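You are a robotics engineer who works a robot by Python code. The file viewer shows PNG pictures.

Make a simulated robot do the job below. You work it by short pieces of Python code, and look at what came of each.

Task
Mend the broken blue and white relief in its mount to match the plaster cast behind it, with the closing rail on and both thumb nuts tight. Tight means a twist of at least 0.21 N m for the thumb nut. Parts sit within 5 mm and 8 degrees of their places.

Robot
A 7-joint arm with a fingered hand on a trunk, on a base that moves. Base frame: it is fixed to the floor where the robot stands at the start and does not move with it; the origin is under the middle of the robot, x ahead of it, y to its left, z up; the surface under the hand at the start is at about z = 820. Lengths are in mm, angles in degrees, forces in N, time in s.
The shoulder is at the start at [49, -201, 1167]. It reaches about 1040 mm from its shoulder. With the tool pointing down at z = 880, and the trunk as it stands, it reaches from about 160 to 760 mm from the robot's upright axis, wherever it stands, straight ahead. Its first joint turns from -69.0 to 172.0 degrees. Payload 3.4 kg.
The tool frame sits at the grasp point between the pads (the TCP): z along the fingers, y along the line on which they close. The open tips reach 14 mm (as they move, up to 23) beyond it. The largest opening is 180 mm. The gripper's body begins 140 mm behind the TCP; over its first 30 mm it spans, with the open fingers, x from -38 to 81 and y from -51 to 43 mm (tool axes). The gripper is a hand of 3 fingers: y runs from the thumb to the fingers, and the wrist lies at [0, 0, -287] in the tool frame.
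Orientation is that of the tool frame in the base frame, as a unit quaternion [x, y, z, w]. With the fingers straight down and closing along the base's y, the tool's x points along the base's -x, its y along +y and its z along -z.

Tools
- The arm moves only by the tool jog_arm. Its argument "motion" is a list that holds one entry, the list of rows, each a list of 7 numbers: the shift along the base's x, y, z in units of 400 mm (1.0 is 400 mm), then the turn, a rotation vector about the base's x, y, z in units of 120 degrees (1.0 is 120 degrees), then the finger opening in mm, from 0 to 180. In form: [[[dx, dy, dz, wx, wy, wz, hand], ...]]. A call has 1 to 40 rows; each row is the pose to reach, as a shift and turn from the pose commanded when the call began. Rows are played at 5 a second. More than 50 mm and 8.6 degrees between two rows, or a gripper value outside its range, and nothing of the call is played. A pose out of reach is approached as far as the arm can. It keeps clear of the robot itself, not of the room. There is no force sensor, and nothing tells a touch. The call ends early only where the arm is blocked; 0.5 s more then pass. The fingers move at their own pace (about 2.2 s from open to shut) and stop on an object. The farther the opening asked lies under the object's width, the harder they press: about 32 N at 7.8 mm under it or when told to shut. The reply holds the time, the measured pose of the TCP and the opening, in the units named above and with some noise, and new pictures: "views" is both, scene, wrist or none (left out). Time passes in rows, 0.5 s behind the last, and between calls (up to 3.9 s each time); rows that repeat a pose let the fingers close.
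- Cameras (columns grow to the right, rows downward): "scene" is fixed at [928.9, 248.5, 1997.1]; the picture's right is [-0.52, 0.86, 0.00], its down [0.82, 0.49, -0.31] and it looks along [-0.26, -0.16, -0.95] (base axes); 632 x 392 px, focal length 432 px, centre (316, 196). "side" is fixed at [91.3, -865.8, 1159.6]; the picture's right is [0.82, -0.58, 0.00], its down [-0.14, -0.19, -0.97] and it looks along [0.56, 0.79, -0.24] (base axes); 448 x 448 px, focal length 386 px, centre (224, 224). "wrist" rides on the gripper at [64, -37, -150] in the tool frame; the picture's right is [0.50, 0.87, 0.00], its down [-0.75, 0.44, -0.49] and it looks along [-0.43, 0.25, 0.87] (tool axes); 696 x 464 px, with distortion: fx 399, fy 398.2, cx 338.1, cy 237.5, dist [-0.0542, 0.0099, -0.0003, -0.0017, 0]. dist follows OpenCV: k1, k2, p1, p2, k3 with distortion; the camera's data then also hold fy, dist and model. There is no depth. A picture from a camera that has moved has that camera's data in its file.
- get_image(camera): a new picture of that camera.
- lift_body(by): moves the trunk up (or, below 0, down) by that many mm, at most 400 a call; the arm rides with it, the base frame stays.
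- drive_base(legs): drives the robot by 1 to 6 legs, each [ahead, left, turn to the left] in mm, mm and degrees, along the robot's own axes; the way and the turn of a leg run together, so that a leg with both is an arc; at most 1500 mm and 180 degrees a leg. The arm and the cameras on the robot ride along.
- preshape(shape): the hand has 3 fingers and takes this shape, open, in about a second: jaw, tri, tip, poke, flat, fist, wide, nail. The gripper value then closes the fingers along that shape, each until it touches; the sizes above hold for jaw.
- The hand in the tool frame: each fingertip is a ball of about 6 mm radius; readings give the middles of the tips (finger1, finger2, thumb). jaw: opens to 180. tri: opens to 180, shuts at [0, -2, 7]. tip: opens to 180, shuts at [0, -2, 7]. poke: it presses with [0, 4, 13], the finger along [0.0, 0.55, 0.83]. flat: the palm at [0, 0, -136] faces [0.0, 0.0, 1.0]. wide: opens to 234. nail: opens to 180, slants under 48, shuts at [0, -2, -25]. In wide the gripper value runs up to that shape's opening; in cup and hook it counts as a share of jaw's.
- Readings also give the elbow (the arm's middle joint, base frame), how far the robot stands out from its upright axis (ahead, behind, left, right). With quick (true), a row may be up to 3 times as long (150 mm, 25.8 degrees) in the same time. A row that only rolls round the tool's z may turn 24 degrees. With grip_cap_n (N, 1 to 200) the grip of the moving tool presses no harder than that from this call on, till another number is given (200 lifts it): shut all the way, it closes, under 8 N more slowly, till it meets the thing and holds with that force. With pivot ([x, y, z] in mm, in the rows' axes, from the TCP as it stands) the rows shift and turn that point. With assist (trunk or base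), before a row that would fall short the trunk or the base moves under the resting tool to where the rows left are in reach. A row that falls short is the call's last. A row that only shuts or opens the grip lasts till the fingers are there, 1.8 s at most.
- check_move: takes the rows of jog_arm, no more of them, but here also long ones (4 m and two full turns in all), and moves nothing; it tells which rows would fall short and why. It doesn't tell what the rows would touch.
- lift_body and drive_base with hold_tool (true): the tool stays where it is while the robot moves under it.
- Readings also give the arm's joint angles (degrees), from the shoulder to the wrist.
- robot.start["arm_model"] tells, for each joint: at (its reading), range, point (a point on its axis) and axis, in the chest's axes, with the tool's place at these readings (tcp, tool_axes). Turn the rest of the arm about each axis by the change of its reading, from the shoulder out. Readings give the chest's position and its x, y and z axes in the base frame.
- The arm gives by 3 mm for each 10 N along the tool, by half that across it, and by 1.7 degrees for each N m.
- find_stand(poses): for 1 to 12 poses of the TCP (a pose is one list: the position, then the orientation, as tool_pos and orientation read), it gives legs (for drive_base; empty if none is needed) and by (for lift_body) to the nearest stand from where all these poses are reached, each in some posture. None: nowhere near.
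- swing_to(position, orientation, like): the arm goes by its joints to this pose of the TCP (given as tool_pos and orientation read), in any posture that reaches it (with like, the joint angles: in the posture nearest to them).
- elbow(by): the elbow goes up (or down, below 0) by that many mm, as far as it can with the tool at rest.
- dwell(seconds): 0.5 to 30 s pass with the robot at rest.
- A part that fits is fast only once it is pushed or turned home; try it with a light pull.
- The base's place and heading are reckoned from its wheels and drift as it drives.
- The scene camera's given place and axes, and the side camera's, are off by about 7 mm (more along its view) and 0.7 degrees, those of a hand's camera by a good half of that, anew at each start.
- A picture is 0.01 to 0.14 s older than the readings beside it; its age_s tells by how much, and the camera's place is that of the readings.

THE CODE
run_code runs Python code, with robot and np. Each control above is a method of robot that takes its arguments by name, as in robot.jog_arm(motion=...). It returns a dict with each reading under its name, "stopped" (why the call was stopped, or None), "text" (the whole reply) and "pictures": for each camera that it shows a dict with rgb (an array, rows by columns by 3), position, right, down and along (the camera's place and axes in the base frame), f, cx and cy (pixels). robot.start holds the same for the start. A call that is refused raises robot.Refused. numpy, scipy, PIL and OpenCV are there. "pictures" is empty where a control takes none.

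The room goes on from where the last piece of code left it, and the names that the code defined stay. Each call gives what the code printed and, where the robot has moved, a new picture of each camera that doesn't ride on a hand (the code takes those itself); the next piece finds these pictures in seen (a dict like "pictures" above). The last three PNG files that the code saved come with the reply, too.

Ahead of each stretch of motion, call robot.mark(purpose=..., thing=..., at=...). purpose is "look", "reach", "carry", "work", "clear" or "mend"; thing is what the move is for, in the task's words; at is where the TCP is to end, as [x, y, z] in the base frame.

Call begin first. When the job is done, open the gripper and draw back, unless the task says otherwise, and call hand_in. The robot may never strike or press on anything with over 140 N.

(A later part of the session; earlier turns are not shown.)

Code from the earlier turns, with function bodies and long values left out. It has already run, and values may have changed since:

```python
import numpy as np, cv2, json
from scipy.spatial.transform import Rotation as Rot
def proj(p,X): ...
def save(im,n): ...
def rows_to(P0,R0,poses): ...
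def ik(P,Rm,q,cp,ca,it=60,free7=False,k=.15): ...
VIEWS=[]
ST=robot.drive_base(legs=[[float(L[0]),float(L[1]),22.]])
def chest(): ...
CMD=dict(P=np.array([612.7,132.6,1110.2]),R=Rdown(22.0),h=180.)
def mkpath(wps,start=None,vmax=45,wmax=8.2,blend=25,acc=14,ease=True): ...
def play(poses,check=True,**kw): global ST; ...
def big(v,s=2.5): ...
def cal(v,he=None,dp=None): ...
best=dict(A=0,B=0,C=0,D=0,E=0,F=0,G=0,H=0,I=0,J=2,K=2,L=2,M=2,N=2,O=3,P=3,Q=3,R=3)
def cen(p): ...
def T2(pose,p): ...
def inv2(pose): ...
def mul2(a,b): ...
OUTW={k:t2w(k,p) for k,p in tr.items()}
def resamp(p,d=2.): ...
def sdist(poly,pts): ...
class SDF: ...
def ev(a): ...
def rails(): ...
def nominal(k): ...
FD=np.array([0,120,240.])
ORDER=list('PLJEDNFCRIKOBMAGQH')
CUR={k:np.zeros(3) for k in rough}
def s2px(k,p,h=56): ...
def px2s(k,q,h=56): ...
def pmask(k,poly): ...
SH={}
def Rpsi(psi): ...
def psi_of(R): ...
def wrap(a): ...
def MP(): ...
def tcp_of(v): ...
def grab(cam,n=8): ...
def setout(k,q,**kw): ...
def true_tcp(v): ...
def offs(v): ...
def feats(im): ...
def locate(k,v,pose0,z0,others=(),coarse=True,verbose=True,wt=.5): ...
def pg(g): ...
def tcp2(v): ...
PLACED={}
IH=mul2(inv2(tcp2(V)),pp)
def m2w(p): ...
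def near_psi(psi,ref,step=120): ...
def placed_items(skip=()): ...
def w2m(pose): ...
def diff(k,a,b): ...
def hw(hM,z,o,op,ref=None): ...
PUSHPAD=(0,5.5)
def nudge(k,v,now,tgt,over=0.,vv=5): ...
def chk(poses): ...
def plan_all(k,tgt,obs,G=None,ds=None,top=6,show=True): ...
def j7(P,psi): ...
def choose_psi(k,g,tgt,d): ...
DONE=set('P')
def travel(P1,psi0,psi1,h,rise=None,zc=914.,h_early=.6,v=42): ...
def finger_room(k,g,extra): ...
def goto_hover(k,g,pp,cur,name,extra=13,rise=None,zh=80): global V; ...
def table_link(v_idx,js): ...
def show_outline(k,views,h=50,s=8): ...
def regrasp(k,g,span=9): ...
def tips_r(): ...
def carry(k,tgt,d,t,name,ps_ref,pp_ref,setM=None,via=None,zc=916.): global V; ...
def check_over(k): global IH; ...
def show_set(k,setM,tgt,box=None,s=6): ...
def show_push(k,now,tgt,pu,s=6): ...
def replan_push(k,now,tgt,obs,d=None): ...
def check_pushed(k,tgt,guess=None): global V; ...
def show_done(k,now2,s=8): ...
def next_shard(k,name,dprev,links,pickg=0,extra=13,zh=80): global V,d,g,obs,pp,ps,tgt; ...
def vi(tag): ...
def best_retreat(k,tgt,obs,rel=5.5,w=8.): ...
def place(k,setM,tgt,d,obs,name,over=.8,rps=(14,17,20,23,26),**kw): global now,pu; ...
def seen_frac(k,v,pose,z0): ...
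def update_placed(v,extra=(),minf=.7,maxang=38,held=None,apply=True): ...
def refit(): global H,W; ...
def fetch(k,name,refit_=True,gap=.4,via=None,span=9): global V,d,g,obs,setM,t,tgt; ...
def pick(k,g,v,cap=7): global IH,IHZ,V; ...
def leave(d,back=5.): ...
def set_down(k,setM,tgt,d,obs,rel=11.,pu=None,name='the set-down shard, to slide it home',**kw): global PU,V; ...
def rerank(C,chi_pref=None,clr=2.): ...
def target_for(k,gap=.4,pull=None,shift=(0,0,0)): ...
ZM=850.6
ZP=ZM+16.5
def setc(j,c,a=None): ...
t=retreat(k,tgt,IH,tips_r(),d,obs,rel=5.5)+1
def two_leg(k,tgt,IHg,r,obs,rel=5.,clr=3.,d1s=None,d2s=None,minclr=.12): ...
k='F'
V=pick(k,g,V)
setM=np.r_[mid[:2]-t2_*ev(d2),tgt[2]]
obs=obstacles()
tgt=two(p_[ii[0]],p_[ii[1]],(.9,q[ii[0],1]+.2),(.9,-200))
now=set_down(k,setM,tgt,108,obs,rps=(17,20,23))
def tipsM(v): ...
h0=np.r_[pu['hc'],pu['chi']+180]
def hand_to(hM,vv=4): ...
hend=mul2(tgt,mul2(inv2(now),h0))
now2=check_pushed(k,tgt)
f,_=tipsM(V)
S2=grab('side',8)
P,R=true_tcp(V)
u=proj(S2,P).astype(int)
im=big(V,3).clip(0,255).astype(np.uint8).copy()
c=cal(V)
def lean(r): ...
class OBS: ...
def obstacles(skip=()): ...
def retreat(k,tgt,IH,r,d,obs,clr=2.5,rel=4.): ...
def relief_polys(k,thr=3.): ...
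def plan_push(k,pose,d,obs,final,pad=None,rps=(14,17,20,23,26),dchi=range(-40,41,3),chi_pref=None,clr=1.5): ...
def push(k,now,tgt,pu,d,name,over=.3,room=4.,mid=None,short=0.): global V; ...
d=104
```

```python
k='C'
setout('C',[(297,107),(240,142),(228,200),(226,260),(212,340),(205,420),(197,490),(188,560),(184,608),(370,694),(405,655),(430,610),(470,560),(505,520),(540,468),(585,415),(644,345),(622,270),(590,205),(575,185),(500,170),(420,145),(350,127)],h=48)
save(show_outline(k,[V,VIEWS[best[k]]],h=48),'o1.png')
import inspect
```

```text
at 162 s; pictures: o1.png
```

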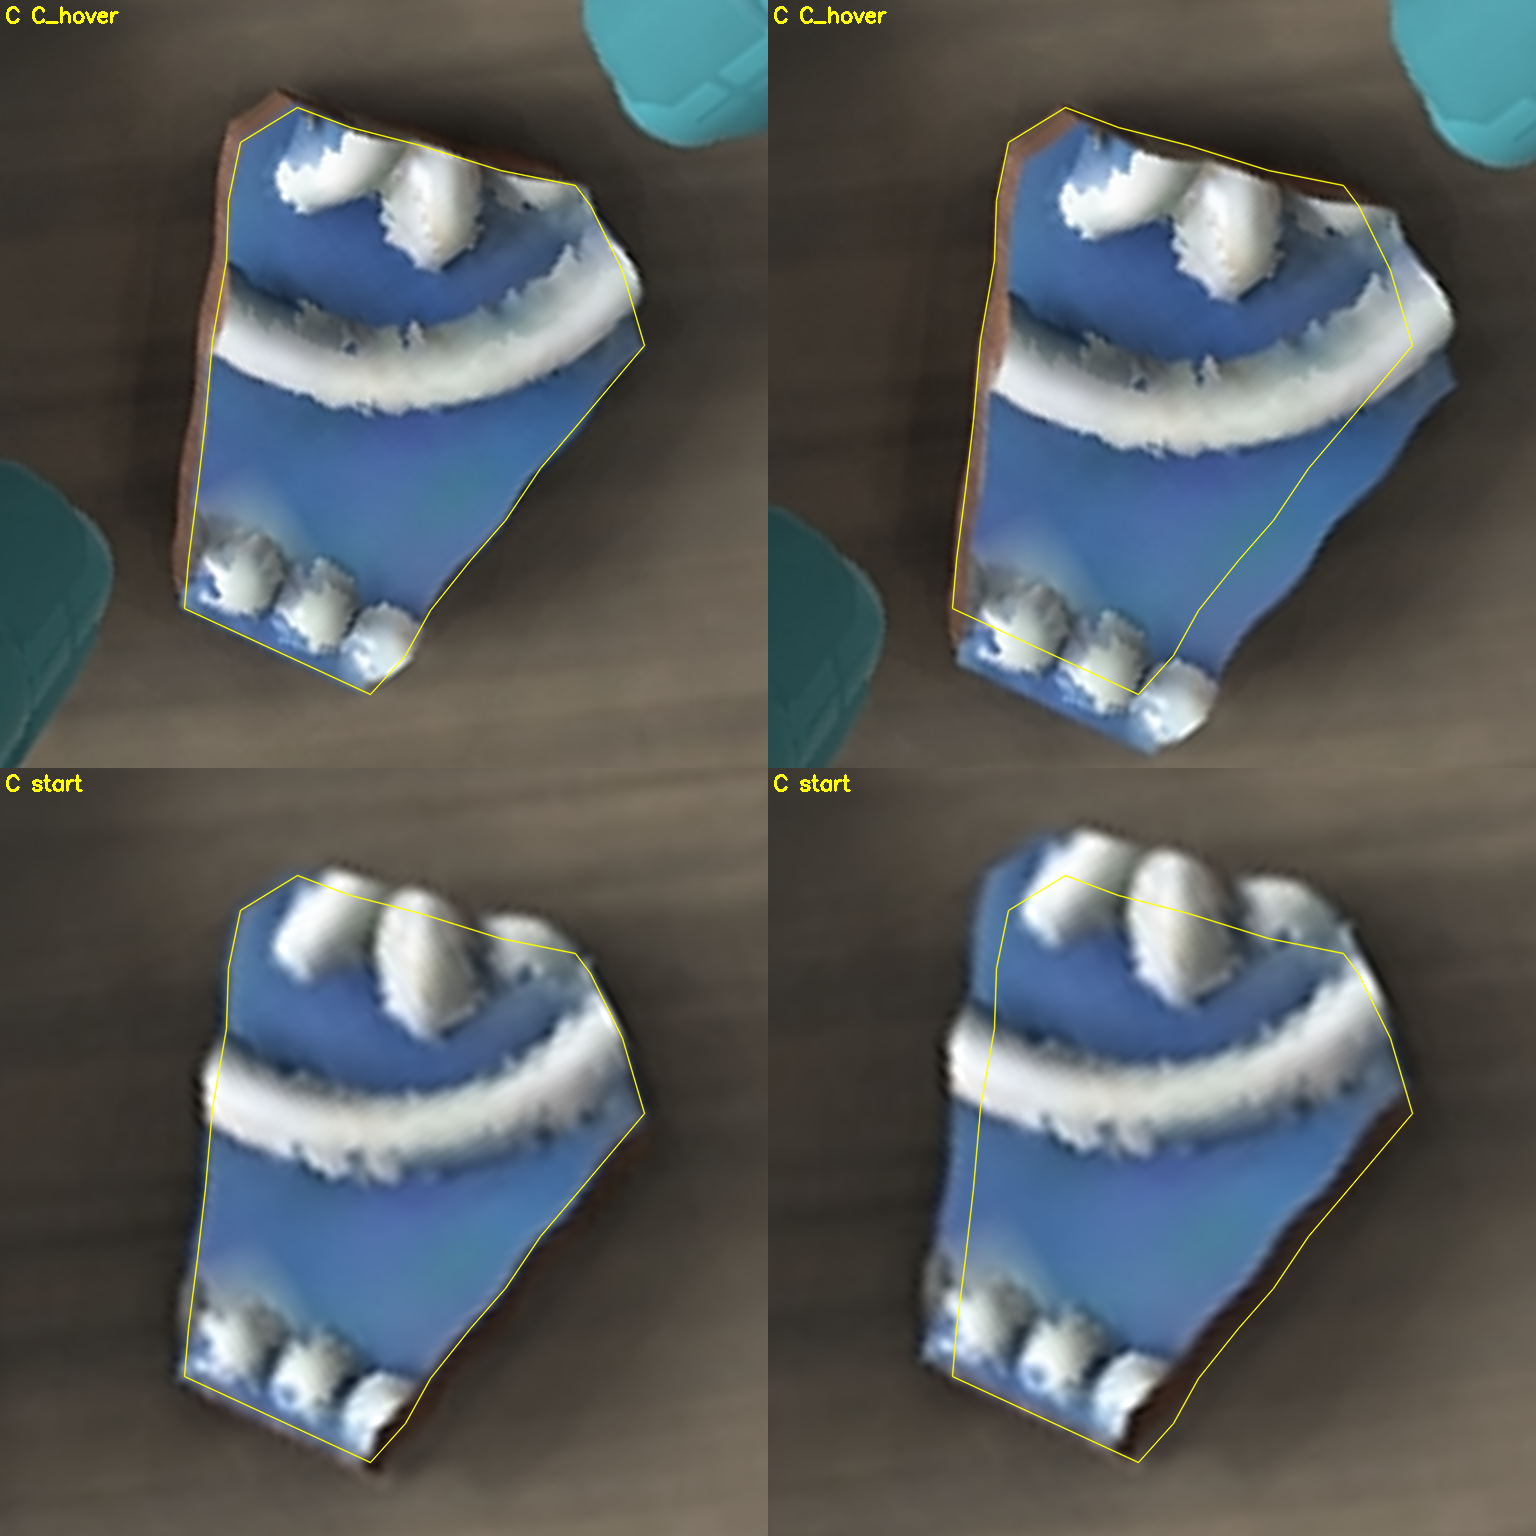

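```python
k='C'; fetch(k,'relief shard with the left arc of the spiral',gap=.6)
```

```text
W,H 246.63857649056504 168.25363209379063 median abs 0.30133846918691914 rms 0.665279322787364 mean 0.010946461216152384
target vs nominal [-0.23 -0.47 -0.23]
grasp {'psi': 100.0, 'c': [515.8, -191.0], 'r': 30.3, 'ang': 16.1, 'worst': 16.1, 'bend': 5.6, 'off': 5.0, 'cost': 20.9}
room [24.9 12.2]
t 164.7 rows 8 cmd [ 516.3 -191.8  837.5] err [-2.  -1.5  1.8] [ 0.1  0.4 -0.1] w 46.5 q [ 75 108 -90 121 -94  72 -65] chest [107.6, 144.4, 1211.5] 
tips [[24.4, 13.7, 6.8], [-25.2, 15.6, 7.5], [0.8, -27.6, 6.7]] expected w 48.7
C located: centre [ 510.09 -190.1 ] ang 0.12 moved [-1.11 -0.87] 0.12 rms 0.094 seen 0.89
grip height 17.1 tcp-plan [ 0.2 -1.3]
cone 89.0 161.0 [(108, np.float64(20.5)), (113, np.float64(20.5)), (118, np.float64(20.5)), (123, np.float64(21.0)), (128, np.float64(22.0)), (133, np.float64(23.0)), (138, np.float64(24.0))]
t 168.0 rows 14 cmd [541.7 134.  906.2] err [-3.2 -1.8  2.3] [ 0.4  0.1 -0.1] w 46.9 q [ 82  56 -78 119 -95  95  45] chest [110.8, 146.1, 1209.6] 
reg n 38 ['Lend', 'Lout', 'OF', 'OL'] med 0.05 dp [ 0.86 -0.69 -1.18 -0.08 -0.04 -0.  ] offs [-2.65 -0.82  1.66] -0.01
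C located: centre [538.16 139.77] ang 298.12 moved [0.04 0.41] -0.52 rms 0.096 seen 0.89
placed moved {'P': [0.16, -1.11, 0.1], 'F': [0.04, -0.75, -0.48]}
at 168 s; pictures: scene, side, o2.png, o1.png
```

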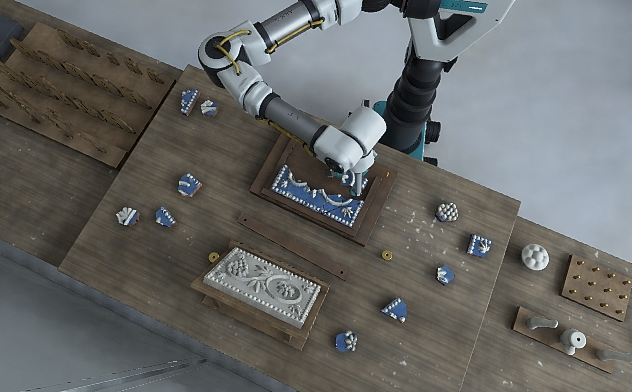

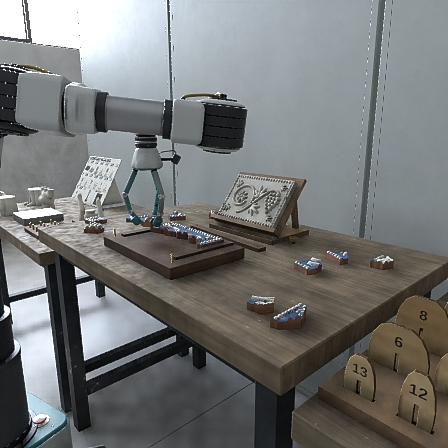

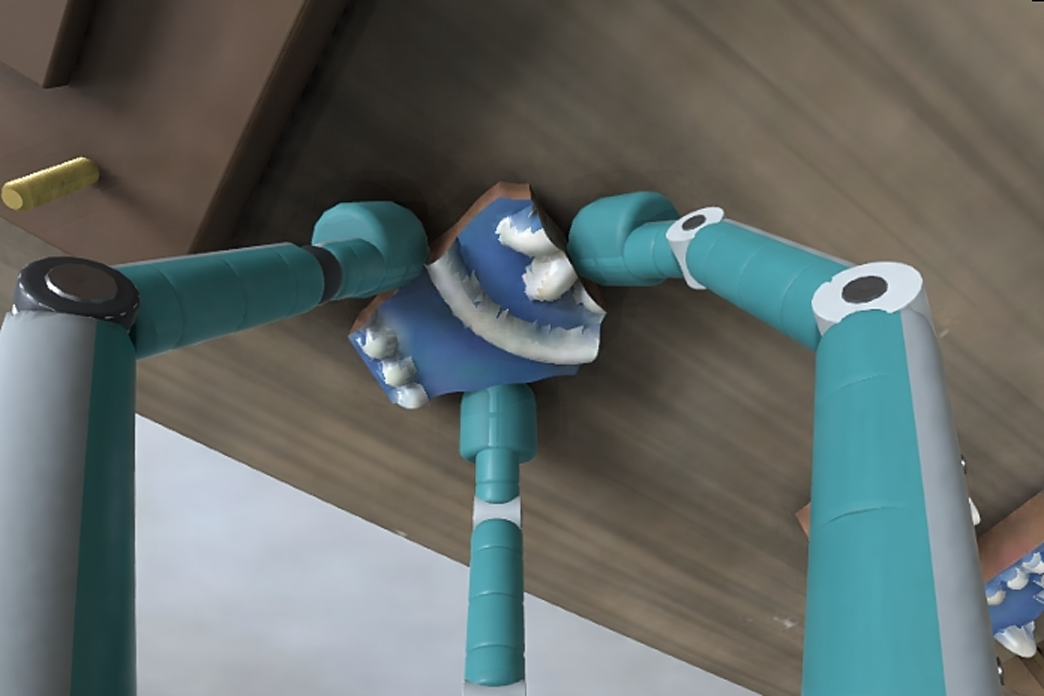

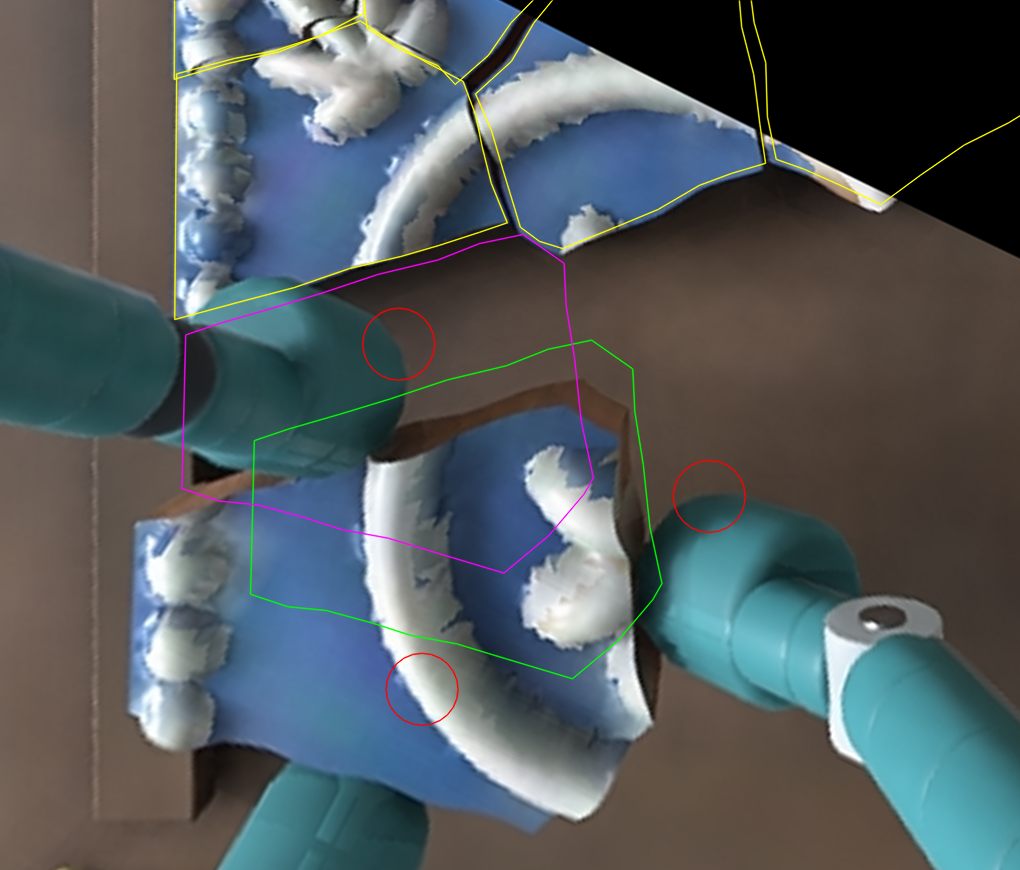

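```python
t2M=mul2(setM,inv2(IH))
C_=plan_push(k,setM,d,obs,tgt,pad=PUSHPAD,chi_pref=t2M[2]+180)
for c in C_[:5]: print(pg(c))
print(d,t,t2M)
save(show_push(k,setM,tgt,C_[0]),'o1.png')
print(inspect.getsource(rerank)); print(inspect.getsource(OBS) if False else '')
```

```text
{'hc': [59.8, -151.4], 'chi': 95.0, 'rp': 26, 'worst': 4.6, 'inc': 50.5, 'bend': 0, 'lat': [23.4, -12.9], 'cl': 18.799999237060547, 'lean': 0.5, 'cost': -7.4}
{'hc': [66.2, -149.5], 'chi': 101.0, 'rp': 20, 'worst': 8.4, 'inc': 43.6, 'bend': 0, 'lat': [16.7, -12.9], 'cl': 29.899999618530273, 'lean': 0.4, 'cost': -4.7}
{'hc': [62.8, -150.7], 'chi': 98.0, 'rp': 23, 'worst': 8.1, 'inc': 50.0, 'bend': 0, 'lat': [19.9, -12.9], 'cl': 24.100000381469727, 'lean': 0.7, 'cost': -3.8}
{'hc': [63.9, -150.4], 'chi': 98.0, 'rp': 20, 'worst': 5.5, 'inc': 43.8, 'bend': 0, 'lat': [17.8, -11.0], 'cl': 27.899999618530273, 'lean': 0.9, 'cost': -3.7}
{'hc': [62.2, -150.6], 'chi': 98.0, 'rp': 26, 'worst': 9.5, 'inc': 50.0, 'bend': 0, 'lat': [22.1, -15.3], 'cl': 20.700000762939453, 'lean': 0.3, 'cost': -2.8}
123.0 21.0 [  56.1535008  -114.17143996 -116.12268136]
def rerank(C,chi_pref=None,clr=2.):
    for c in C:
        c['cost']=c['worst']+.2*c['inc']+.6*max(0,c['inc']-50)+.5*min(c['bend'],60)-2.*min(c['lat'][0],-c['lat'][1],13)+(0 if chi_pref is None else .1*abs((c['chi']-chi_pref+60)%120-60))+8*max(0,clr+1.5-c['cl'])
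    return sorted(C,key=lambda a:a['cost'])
at 168 s; pictures: o1.png
```

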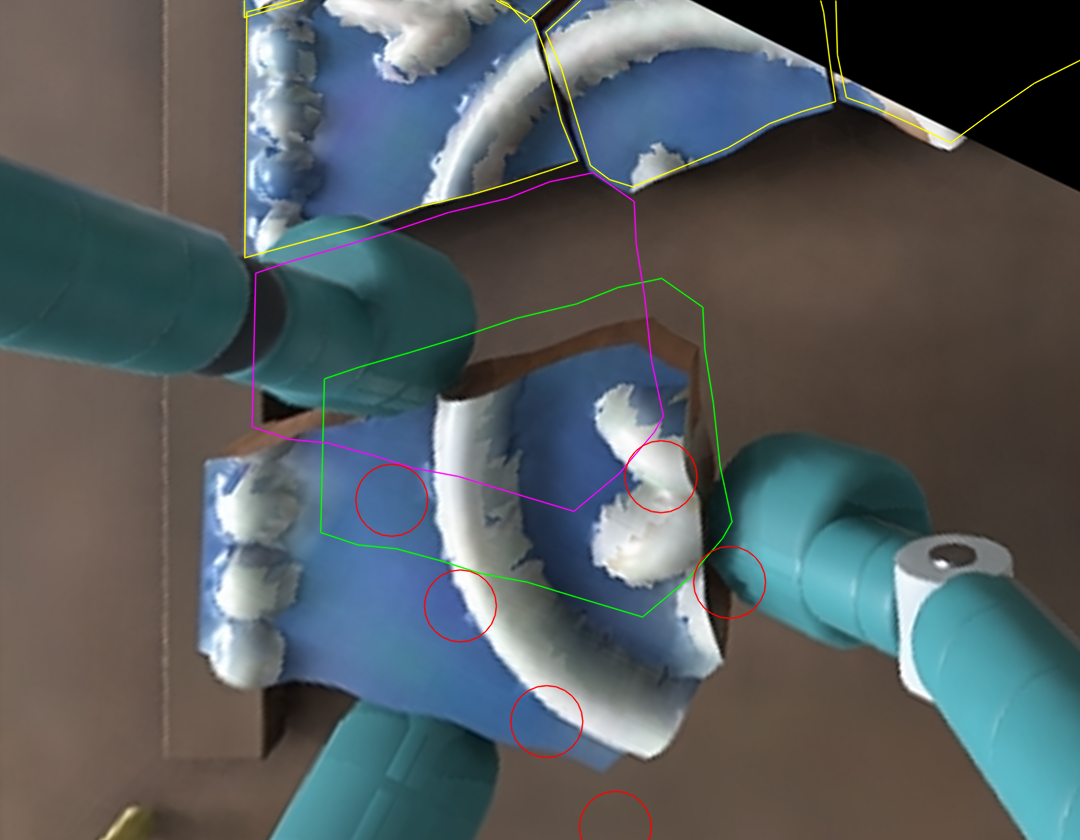

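```python
now2,d=place(k,setM,tgt,d,obs,'slide the shard with the left arc of the spiral home',over=.4)
update_placed(V,extra=[(k,mul2(MP(),now2),ZM)])
```

```text
push {'hc': [59.8, -151.4], 'chi': 95.0, 'rp': 26, 'worst': 4.6, 'inc': 50.5, 'bend': 0, 'lat': [23.4, -12.9], 'cl': 18.799999237060547, 'lean': 0.5, 'cost': -7.4}
t 170.3 rows 7 cmd [542.8 135.  865.7] err [-2.2 -0.8  1.3] [ 0.1 -0.2 -0.2] w 57.7 q [ 78  56 -80 118 -99  92  44] chest [110.7, 146.0, 1209.6] 
t 172.6 rows 9 cmd [501.3 124.3 902.9] err [-1.2  0.4  0.4] [ 0.1 -0.  -0.1] w 39.6 q [ 83  57 -79 126 -94  95  20] chest [110.7, 146.6, 1205.0] 
tips r [26.6 25.9 25.6]
reg n 43 ['Lin', 'Lout', 'OF', 'OL', 'Rend', 'Rin'] med 0.06 dp [ 2.65 -0.78 -1.38 -0.04 -0.08 -0.06] offs [-0.16  0.78  1.62] -0.17
C located: centre [540.35 141.27] ang -61.08 moved [1.08 0.49] 0.28 rms 0.137 seen 1.0
vs plan [-0.39  1.12  0.28] seen 1.0
to go [-11.05  16.49  -0.28]
d 123.8 {'hc': [59.9, -150.2], 'chi': 96.0, 'rp': 26, 'worst': 5.0, 'inc': 51.5, 'bend': 0, 'lat': [23.1, -13.1], 'cl': 19.0, 'lean': 0.4, 'cost': -9.4}
start back 114 6.0 room 4.2
t 174.7 rows 8 cmd [520.5 139.3 865.5] err [-1.2 -0.3  1.1] [0.2 0.2 0. ] w 39.7 q [ 79  55 -81 121 -98  92  16] chest [110.5, 146.5, 1205.0] 
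reg n 36 ['Lend', 'Lin', 'Lout', 'OF', 'OL'] med 0.12 dp [-0.12 -0.9  -0.14 -0.05 -0.03  0.08] offs [-1.04  0.21  0.86] 0.06
C located: centre [555.08 153.99] ang -60.89 moved [-0.69  0.22] 0.46 rms 0.115 seen 0.88
to go [ 0.28  0.67 -0.46] gap 1.2 tips r [26.5 25.9 25.6]
placed moved {}
at 175 s; pictures: scene, side, o2.png, o1.png
```

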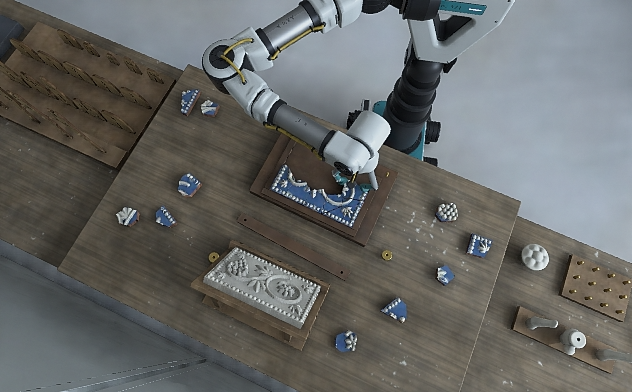

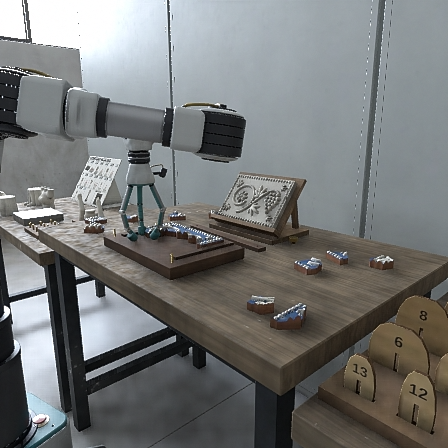

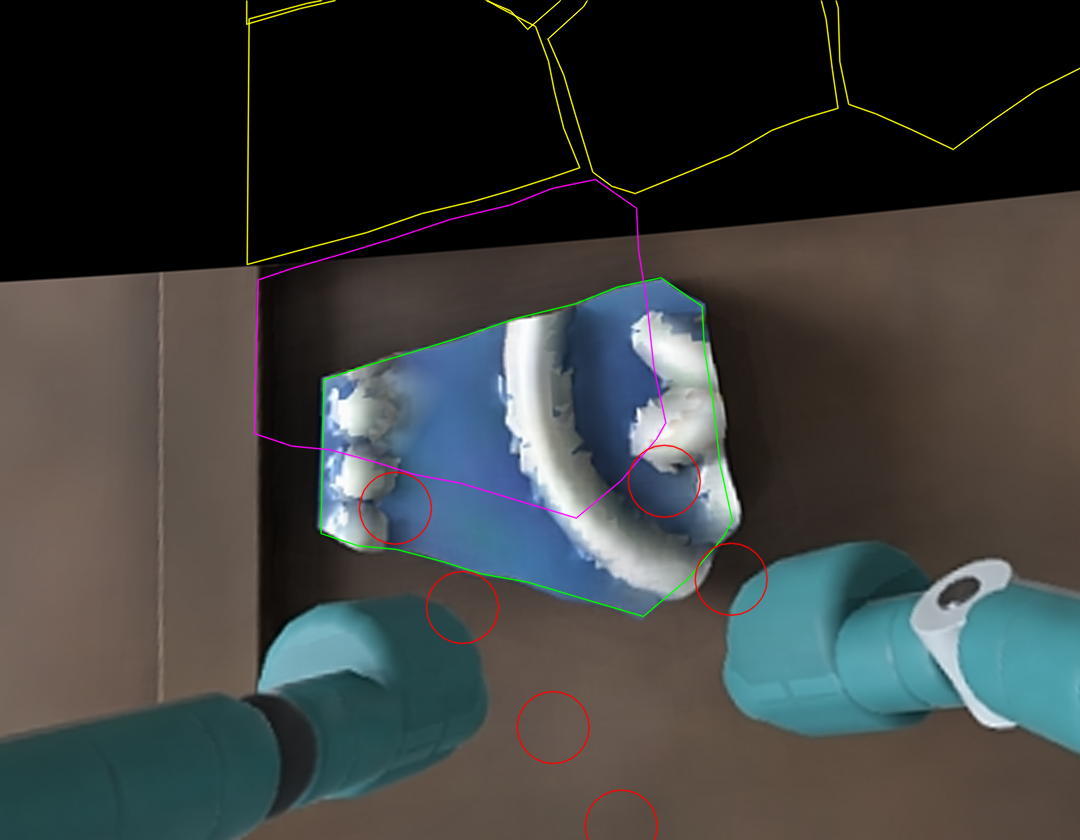

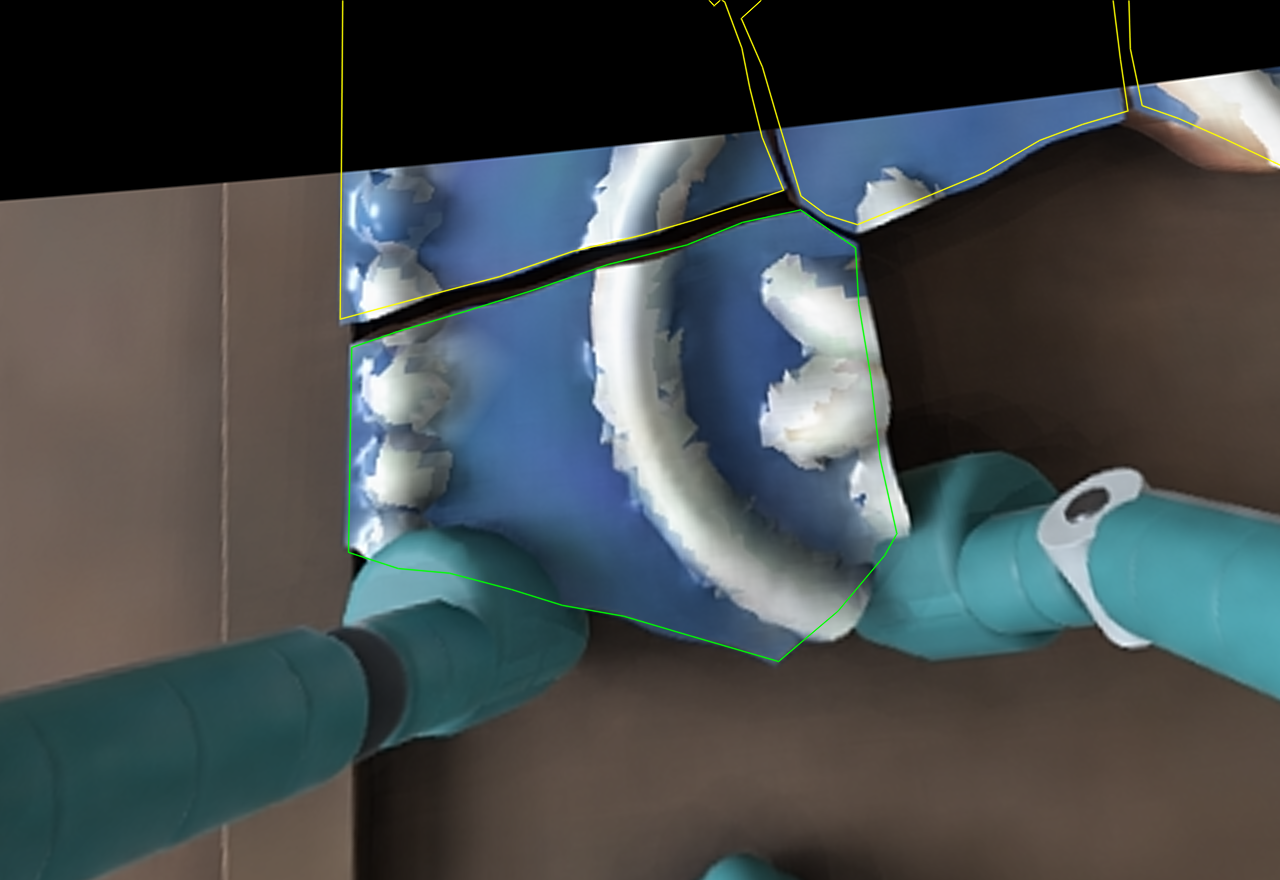

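```python
PLACED[k]=now2; DONE.add(k)
print({j:diff(j,PLACED[j],nominal(j)).round(1).tolist() for j in PLACED})
s=5; box=(-40,290,-215,25)
im=np.full((int((box[3]-box[2])*s),int((box[1]-box[0])*s),3),40,np.uint8)
def topx(p): return np.stack([(p[...,0]-box[0])*s,(box[3]-p[...,1])*s],-1)
for j in OUTW:
    pose=PLACED[j] if j in PLACED else nominal(j); p=T2(pose,OUTW[j])
    cv2.polylines(im,[topx(p).round().astype(np.int32)],True,(255,255,0) if j in PLACED else (0,255,255),1,cv2.LINE_AA)
    c=topx(cen(p)); cv2.putText(im,j,(int(c[0])-10,int(c[1])+10),0,1.2,(255,255,255),2)
cv2.polylines(im,[topx(np.array([[0,-170.2],[0,0],[250.8,0],[250.8,-170.2]])).astype(np.int32)],False,(255,0,0),1)
for a in(125.4-152.2,125.4+152.2): cv2.circle(im,tuple(topx(np.array([a,-187])).astype(int).tolist()),15,(255,200,0),1)
save(im,'o1.png')
```

```text
{'P': [-1.8, -0.1, 0.3], 'L': [2.0, 0.4, 0.5], 'J': [2.2, 0.6, 0.3], 'E': [-2.4, 0.1, -0.3], 'D': [1.6, 1.1, -0.3], 'N': [0.3, 0.2, 0.4], 'F': [-1.4, 0.8, -1.0], 'C': [-0.5, -1.1, 0.2]}
at 175 s; pictures: o1.png
```

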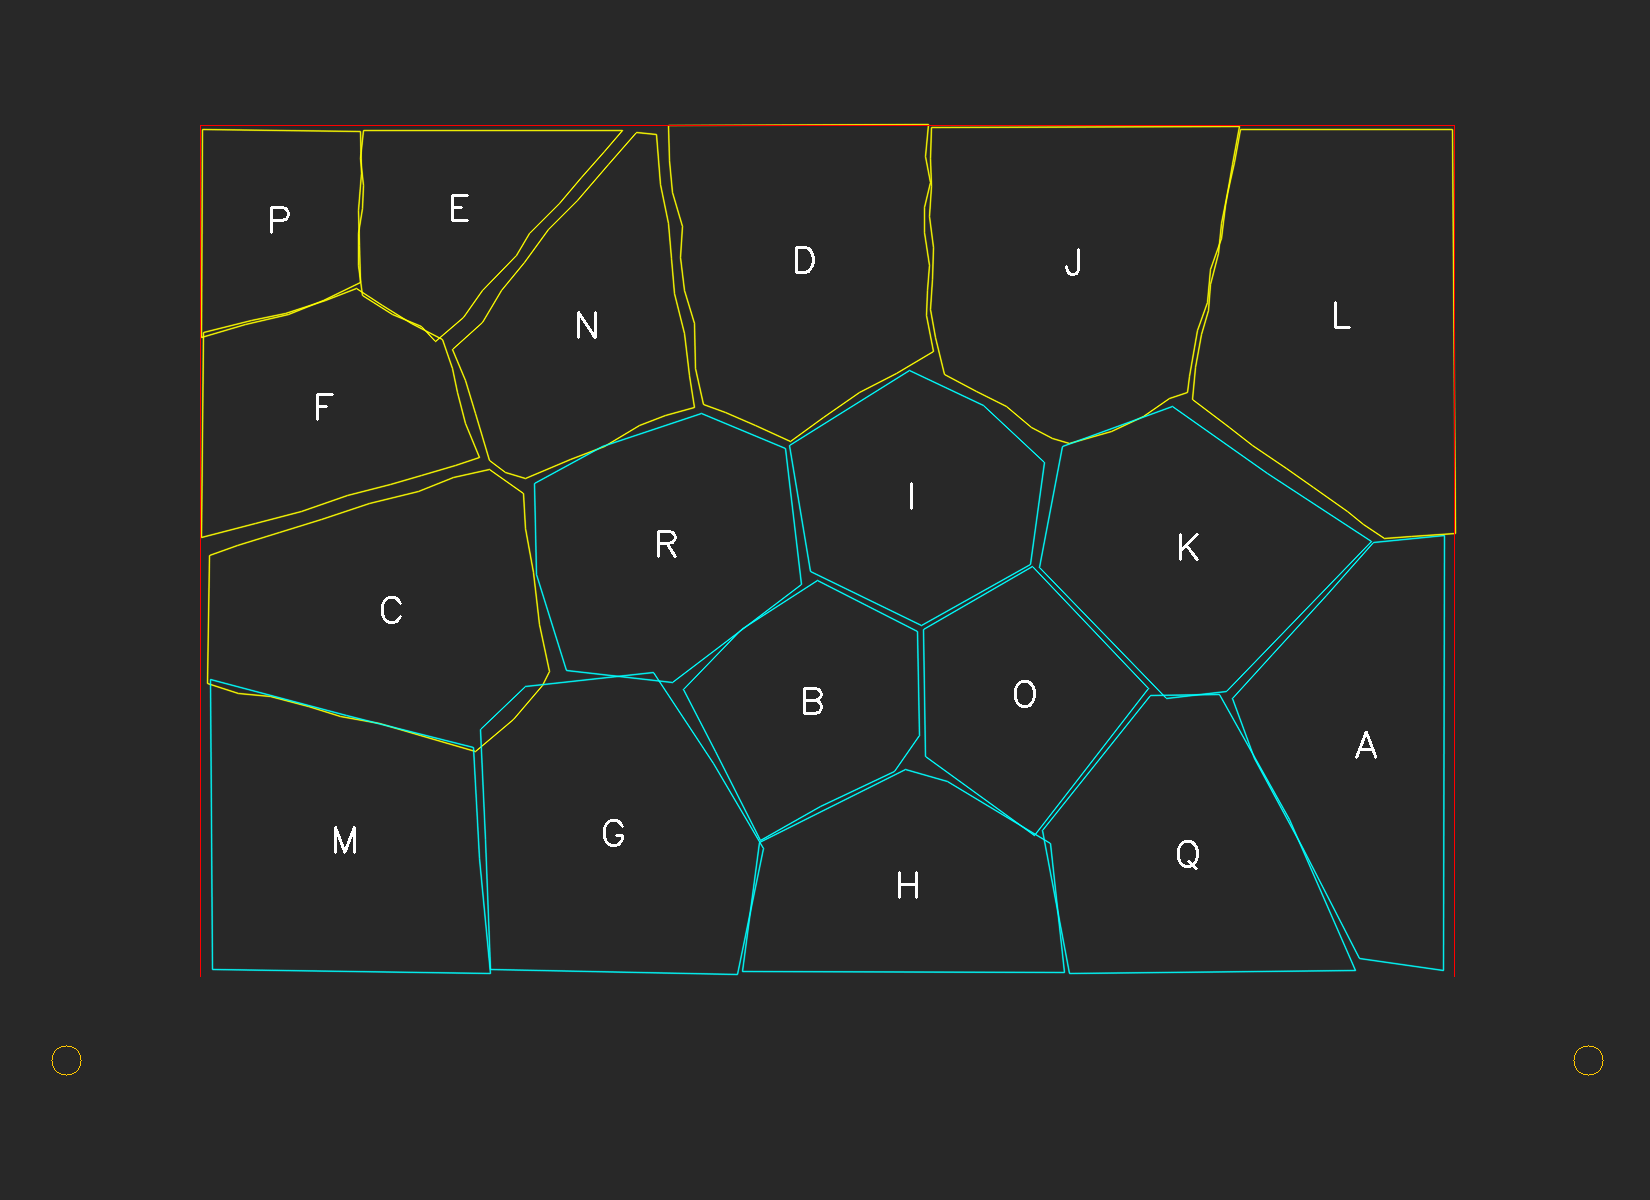

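```python
for i,v in enumerate(VIEWS):
    st=v.get('st')
    if st is not None and 'chest position' in st: print(i,v.get('tag'),st['chest position'],np.degrees(np.arcsin(-st['chest axes'][0][2])).round(1),np.round(st['tool_pos']),np.round(st['joint angles']).astype(int),st.get('trunk travel left (down, up)'))
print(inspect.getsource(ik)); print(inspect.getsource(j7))
print(robot.start['arm_model'])
for j in 'RIHQG':
    c=T2(CUR[j],cen(OUTW[j]))
    r=robot.check_move(motion=[rows_to(CMD['P'],CMD['R'],[(CMD['P']+[0,0,50],CMD['R'],60),(np.r_[c,905],Rpsi(180),60),(np.r_[c,838],Rpsi(180),60)])])
    print(j,c.round(),r['text'][:600])
    print(robot.find_stand(poses=[[*c,838,*Rpsi(180).as_quat()],[*c,910,*Rpsi(180).as_quat()]])['text'])
```

```text
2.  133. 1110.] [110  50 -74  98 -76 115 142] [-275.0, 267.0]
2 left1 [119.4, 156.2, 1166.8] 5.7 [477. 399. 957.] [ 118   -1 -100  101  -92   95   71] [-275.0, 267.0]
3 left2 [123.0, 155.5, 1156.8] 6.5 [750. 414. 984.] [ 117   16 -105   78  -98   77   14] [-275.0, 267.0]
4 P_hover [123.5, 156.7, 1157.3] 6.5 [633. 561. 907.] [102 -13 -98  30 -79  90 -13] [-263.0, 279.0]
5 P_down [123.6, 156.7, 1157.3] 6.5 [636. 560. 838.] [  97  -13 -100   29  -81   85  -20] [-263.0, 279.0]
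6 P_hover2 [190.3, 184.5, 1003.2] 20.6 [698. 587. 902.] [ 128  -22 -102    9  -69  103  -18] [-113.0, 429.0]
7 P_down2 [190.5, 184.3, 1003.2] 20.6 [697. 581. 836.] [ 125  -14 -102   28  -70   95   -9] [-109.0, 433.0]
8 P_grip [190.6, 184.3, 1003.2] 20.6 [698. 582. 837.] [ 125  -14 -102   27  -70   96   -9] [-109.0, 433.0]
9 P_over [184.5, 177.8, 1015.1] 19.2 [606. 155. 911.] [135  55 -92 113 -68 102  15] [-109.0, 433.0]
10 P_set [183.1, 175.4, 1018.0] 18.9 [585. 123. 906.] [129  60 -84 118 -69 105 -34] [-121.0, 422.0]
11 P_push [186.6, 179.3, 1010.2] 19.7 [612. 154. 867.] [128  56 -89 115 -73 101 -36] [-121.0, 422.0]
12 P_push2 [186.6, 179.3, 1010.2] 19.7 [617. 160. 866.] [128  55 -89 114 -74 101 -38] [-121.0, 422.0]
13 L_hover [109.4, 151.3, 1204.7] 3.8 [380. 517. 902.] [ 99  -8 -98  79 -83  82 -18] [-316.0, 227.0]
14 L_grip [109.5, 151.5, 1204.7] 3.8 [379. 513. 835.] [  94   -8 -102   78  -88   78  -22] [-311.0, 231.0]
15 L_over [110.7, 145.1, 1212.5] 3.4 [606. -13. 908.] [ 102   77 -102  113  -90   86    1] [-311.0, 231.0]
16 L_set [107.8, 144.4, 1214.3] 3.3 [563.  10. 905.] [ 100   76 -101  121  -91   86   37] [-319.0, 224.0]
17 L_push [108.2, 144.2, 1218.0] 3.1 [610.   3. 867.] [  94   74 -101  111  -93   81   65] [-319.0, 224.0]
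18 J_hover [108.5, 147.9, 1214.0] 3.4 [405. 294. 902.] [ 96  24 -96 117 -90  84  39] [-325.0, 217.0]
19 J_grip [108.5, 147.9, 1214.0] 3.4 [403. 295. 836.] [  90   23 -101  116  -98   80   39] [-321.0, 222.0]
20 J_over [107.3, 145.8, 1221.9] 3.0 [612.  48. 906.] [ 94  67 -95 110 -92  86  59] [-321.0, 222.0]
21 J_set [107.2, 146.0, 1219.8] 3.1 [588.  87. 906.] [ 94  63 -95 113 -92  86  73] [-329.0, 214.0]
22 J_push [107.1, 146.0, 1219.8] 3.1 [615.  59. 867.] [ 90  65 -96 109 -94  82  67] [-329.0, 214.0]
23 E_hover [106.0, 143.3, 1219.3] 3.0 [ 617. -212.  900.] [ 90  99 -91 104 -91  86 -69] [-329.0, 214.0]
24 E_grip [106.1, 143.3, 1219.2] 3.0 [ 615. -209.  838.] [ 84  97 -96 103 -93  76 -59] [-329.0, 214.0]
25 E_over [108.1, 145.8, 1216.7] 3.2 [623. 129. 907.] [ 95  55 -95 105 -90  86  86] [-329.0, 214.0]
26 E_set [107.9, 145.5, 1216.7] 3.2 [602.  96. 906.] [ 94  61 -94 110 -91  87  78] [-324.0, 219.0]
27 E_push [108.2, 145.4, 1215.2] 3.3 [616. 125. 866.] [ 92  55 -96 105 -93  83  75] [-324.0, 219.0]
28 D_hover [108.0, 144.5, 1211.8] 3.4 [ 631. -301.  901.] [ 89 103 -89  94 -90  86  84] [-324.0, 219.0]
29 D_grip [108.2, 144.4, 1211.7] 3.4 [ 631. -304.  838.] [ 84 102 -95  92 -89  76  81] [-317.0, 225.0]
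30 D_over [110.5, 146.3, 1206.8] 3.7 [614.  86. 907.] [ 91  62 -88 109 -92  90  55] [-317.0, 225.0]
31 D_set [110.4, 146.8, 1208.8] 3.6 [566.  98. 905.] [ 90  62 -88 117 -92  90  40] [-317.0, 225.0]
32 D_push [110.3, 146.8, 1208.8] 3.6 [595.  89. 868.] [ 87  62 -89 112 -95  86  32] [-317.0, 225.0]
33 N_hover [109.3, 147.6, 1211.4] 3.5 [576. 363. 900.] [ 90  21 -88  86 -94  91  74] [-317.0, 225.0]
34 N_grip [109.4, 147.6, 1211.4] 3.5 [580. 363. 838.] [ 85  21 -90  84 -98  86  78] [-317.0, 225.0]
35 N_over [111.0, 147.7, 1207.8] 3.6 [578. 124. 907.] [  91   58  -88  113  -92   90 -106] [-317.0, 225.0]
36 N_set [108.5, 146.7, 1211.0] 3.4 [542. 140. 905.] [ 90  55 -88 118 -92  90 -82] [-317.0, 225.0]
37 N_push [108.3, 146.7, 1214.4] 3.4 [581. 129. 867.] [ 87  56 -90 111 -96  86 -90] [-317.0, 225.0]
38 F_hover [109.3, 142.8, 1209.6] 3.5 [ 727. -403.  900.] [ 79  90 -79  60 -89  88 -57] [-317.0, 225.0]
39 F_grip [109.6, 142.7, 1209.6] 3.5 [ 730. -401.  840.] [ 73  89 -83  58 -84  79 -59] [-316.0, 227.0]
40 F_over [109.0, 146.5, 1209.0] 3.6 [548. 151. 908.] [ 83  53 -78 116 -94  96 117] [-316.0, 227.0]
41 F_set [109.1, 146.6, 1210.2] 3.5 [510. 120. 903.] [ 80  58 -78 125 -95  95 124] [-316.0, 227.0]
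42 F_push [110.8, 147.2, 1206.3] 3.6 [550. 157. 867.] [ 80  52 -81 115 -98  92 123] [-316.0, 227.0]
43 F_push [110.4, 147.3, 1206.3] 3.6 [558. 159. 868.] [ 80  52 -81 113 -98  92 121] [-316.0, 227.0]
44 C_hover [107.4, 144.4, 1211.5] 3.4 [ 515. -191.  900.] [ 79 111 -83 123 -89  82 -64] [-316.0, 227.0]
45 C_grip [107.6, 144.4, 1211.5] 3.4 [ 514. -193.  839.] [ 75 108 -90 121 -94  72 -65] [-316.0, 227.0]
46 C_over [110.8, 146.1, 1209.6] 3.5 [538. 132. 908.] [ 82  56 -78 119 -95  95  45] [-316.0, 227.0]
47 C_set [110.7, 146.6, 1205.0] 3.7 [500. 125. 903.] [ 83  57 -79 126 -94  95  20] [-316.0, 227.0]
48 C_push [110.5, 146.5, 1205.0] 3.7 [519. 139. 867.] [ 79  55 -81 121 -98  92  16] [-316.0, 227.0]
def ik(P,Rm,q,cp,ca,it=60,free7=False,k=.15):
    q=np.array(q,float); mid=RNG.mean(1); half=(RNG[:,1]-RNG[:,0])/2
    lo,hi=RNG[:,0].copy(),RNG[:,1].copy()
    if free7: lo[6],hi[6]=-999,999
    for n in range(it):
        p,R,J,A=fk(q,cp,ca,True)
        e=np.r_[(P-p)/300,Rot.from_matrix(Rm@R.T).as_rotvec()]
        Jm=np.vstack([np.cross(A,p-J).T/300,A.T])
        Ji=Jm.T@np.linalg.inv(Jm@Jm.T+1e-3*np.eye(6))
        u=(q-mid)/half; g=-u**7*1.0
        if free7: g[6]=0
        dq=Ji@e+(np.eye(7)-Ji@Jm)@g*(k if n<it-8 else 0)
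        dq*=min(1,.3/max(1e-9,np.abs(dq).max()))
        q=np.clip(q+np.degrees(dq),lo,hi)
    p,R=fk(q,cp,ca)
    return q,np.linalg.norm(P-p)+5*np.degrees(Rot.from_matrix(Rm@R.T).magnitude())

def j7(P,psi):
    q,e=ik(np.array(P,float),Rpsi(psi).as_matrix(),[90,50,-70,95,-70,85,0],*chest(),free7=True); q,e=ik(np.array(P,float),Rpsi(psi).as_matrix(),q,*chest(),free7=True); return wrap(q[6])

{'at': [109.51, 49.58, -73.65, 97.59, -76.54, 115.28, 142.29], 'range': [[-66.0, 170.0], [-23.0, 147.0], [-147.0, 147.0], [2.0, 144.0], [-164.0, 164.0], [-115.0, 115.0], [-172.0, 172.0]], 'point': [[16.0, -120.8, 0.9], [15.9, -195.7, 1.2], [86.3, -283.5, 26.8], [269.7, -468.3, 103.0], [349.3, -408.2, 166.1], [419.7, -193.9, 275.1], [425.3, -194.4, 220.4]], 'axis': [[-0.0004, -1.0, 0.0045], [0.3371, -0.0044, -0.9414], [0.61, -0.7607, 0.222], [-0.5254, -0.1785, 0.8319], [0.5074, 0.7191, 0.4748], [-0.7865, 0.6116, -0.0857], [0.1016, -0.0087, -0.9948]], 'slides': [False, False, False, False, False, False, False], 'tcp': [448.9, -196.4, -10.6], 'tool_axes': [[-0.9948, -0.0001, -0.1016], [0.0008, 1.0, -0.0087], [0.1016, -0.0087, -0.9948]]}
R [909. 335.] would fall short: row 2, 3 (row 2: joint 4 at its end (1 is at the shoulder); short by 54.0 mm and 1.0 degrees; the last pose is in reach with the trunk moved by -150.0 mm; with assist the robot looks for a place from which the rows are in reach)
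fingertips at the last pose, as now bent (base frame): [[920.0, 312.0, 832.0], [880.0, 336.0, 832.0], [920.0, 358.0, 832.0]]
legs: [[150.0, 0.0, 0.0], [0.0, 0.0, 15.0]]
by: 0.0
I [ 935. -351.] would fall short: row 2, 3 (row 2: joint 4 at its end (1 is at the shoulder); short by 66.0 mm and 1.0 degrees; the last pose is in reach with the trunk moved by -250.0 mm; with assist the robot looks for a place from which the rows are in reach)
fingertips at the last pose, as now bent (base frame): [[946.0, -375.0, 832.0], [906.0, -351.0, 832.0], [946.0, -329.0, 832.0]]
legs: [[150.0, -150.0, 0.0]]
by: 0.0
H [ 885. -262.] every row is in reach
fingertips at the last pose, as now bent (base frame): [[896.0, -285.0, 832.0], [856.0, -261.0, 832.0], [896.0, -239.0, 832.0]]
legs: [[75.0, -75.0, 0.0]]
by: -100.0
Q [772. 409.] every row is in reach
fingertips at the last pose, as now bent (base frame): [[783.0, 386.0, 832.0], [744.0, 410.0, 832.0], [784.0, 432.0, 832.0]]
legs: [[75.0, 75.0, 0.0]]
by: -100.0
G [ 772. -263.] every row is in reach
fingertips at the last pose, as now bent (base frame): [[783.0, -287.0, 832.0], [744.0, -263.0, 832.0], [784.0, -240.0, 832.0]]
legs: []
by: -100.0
at 175 s; pictures: scene, side
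```

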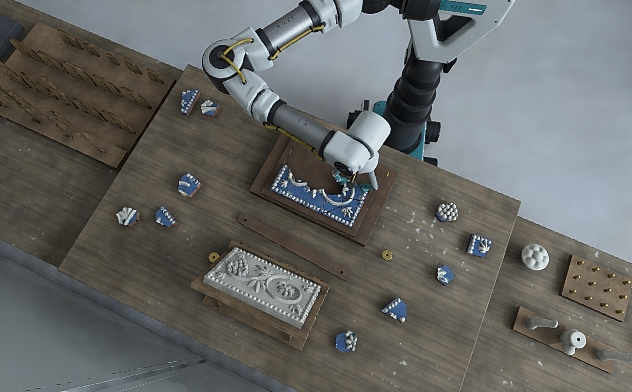

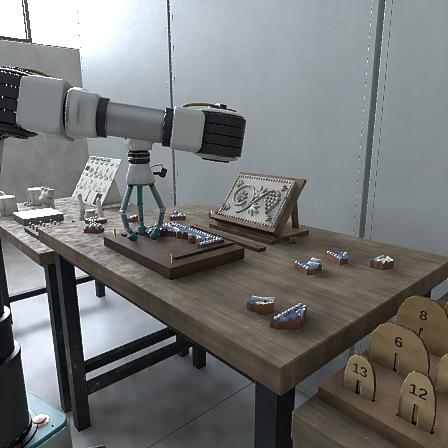

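```python
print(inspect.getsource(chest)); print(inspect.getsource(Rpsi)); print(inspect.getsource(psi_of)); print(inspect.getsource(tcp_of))
print(ST['text'])
print(VIEWS[8]['st']['chest axes'],VIEWS[9]['st']['chest axes'],ST['chest axes'])
for j in 'RI':
    tg,ob=target_for(j,.6); res=plan_all(j,tg,ob,top=4)
```

```text
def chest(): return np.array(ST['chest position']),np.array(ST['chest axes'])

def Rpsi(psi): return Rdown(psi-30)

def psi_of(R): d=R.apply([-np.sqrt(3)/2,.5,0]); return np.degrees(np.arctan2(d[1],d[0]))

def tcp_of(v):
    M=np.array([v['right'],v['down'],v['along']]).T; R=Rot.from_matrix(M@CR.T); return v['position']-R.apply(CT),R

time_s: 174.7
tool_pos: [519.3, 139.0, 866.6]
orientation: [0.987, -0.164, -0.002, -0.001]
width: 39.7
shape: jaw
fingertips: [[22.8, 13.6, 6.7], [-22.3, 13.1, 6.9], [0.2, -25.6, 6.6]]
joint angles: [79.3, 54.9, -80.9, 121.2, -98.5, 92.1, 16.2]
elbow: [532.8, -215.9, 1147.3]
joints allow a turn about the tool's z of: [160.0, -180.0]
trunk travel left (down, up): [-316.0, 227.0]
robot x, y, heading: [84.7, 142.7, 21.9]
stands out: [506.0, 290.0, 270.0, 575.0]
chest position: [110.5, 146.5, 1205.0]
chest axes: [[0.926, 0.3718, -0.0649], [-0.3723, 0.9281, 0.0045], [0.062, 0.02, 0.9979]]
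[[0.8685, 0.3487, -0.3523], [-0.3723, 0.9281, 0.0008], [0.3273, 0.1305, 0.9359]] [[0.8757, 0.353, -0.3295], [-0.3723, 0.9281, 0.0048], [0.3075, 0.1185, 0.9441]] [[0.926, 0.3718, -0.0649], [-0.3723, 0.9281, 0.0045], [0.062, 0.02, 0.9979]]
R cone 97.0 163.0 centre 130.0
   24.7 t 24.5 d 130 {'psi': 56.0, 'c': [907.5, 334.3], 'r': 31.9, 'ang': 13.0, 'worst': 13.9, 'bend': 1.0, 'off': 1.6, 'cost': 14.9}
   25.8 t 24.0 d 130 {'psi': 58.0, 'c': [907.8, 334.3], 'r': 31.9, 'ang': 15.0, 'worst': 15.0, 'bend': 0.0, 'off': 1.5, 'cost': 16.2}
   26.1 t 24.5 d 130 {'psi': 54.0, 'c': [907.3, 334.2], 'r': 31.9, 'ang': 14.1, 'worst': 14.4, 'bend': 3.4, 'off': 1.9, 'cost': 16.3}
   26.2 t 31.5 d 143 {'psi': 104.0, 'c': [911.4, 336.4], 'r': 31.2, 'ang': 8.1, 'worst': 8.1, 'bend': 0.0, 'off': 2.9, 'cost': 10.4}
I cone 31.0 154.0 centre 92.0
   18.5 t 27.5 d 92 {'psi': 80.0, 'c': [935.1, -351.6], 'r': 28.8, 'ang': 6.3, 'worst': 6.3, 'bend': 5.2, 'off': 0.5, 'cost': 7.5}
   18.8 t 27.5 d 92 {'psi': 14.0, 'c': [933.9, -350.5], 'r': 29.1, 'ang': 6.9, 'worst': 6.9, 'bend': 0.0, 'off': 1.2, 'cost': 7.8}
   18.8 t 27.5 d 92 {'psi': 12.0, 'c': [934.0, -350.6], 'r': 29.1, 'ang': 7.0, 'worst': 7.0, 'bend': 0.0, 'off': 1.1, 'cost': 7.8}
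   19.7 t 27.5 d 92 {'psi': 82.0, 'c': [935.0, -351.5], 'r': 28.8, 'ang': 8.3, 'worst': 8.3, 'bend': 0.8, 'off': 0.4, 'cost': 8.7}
at 175 s; pictures: none, as the robot has not moved
```

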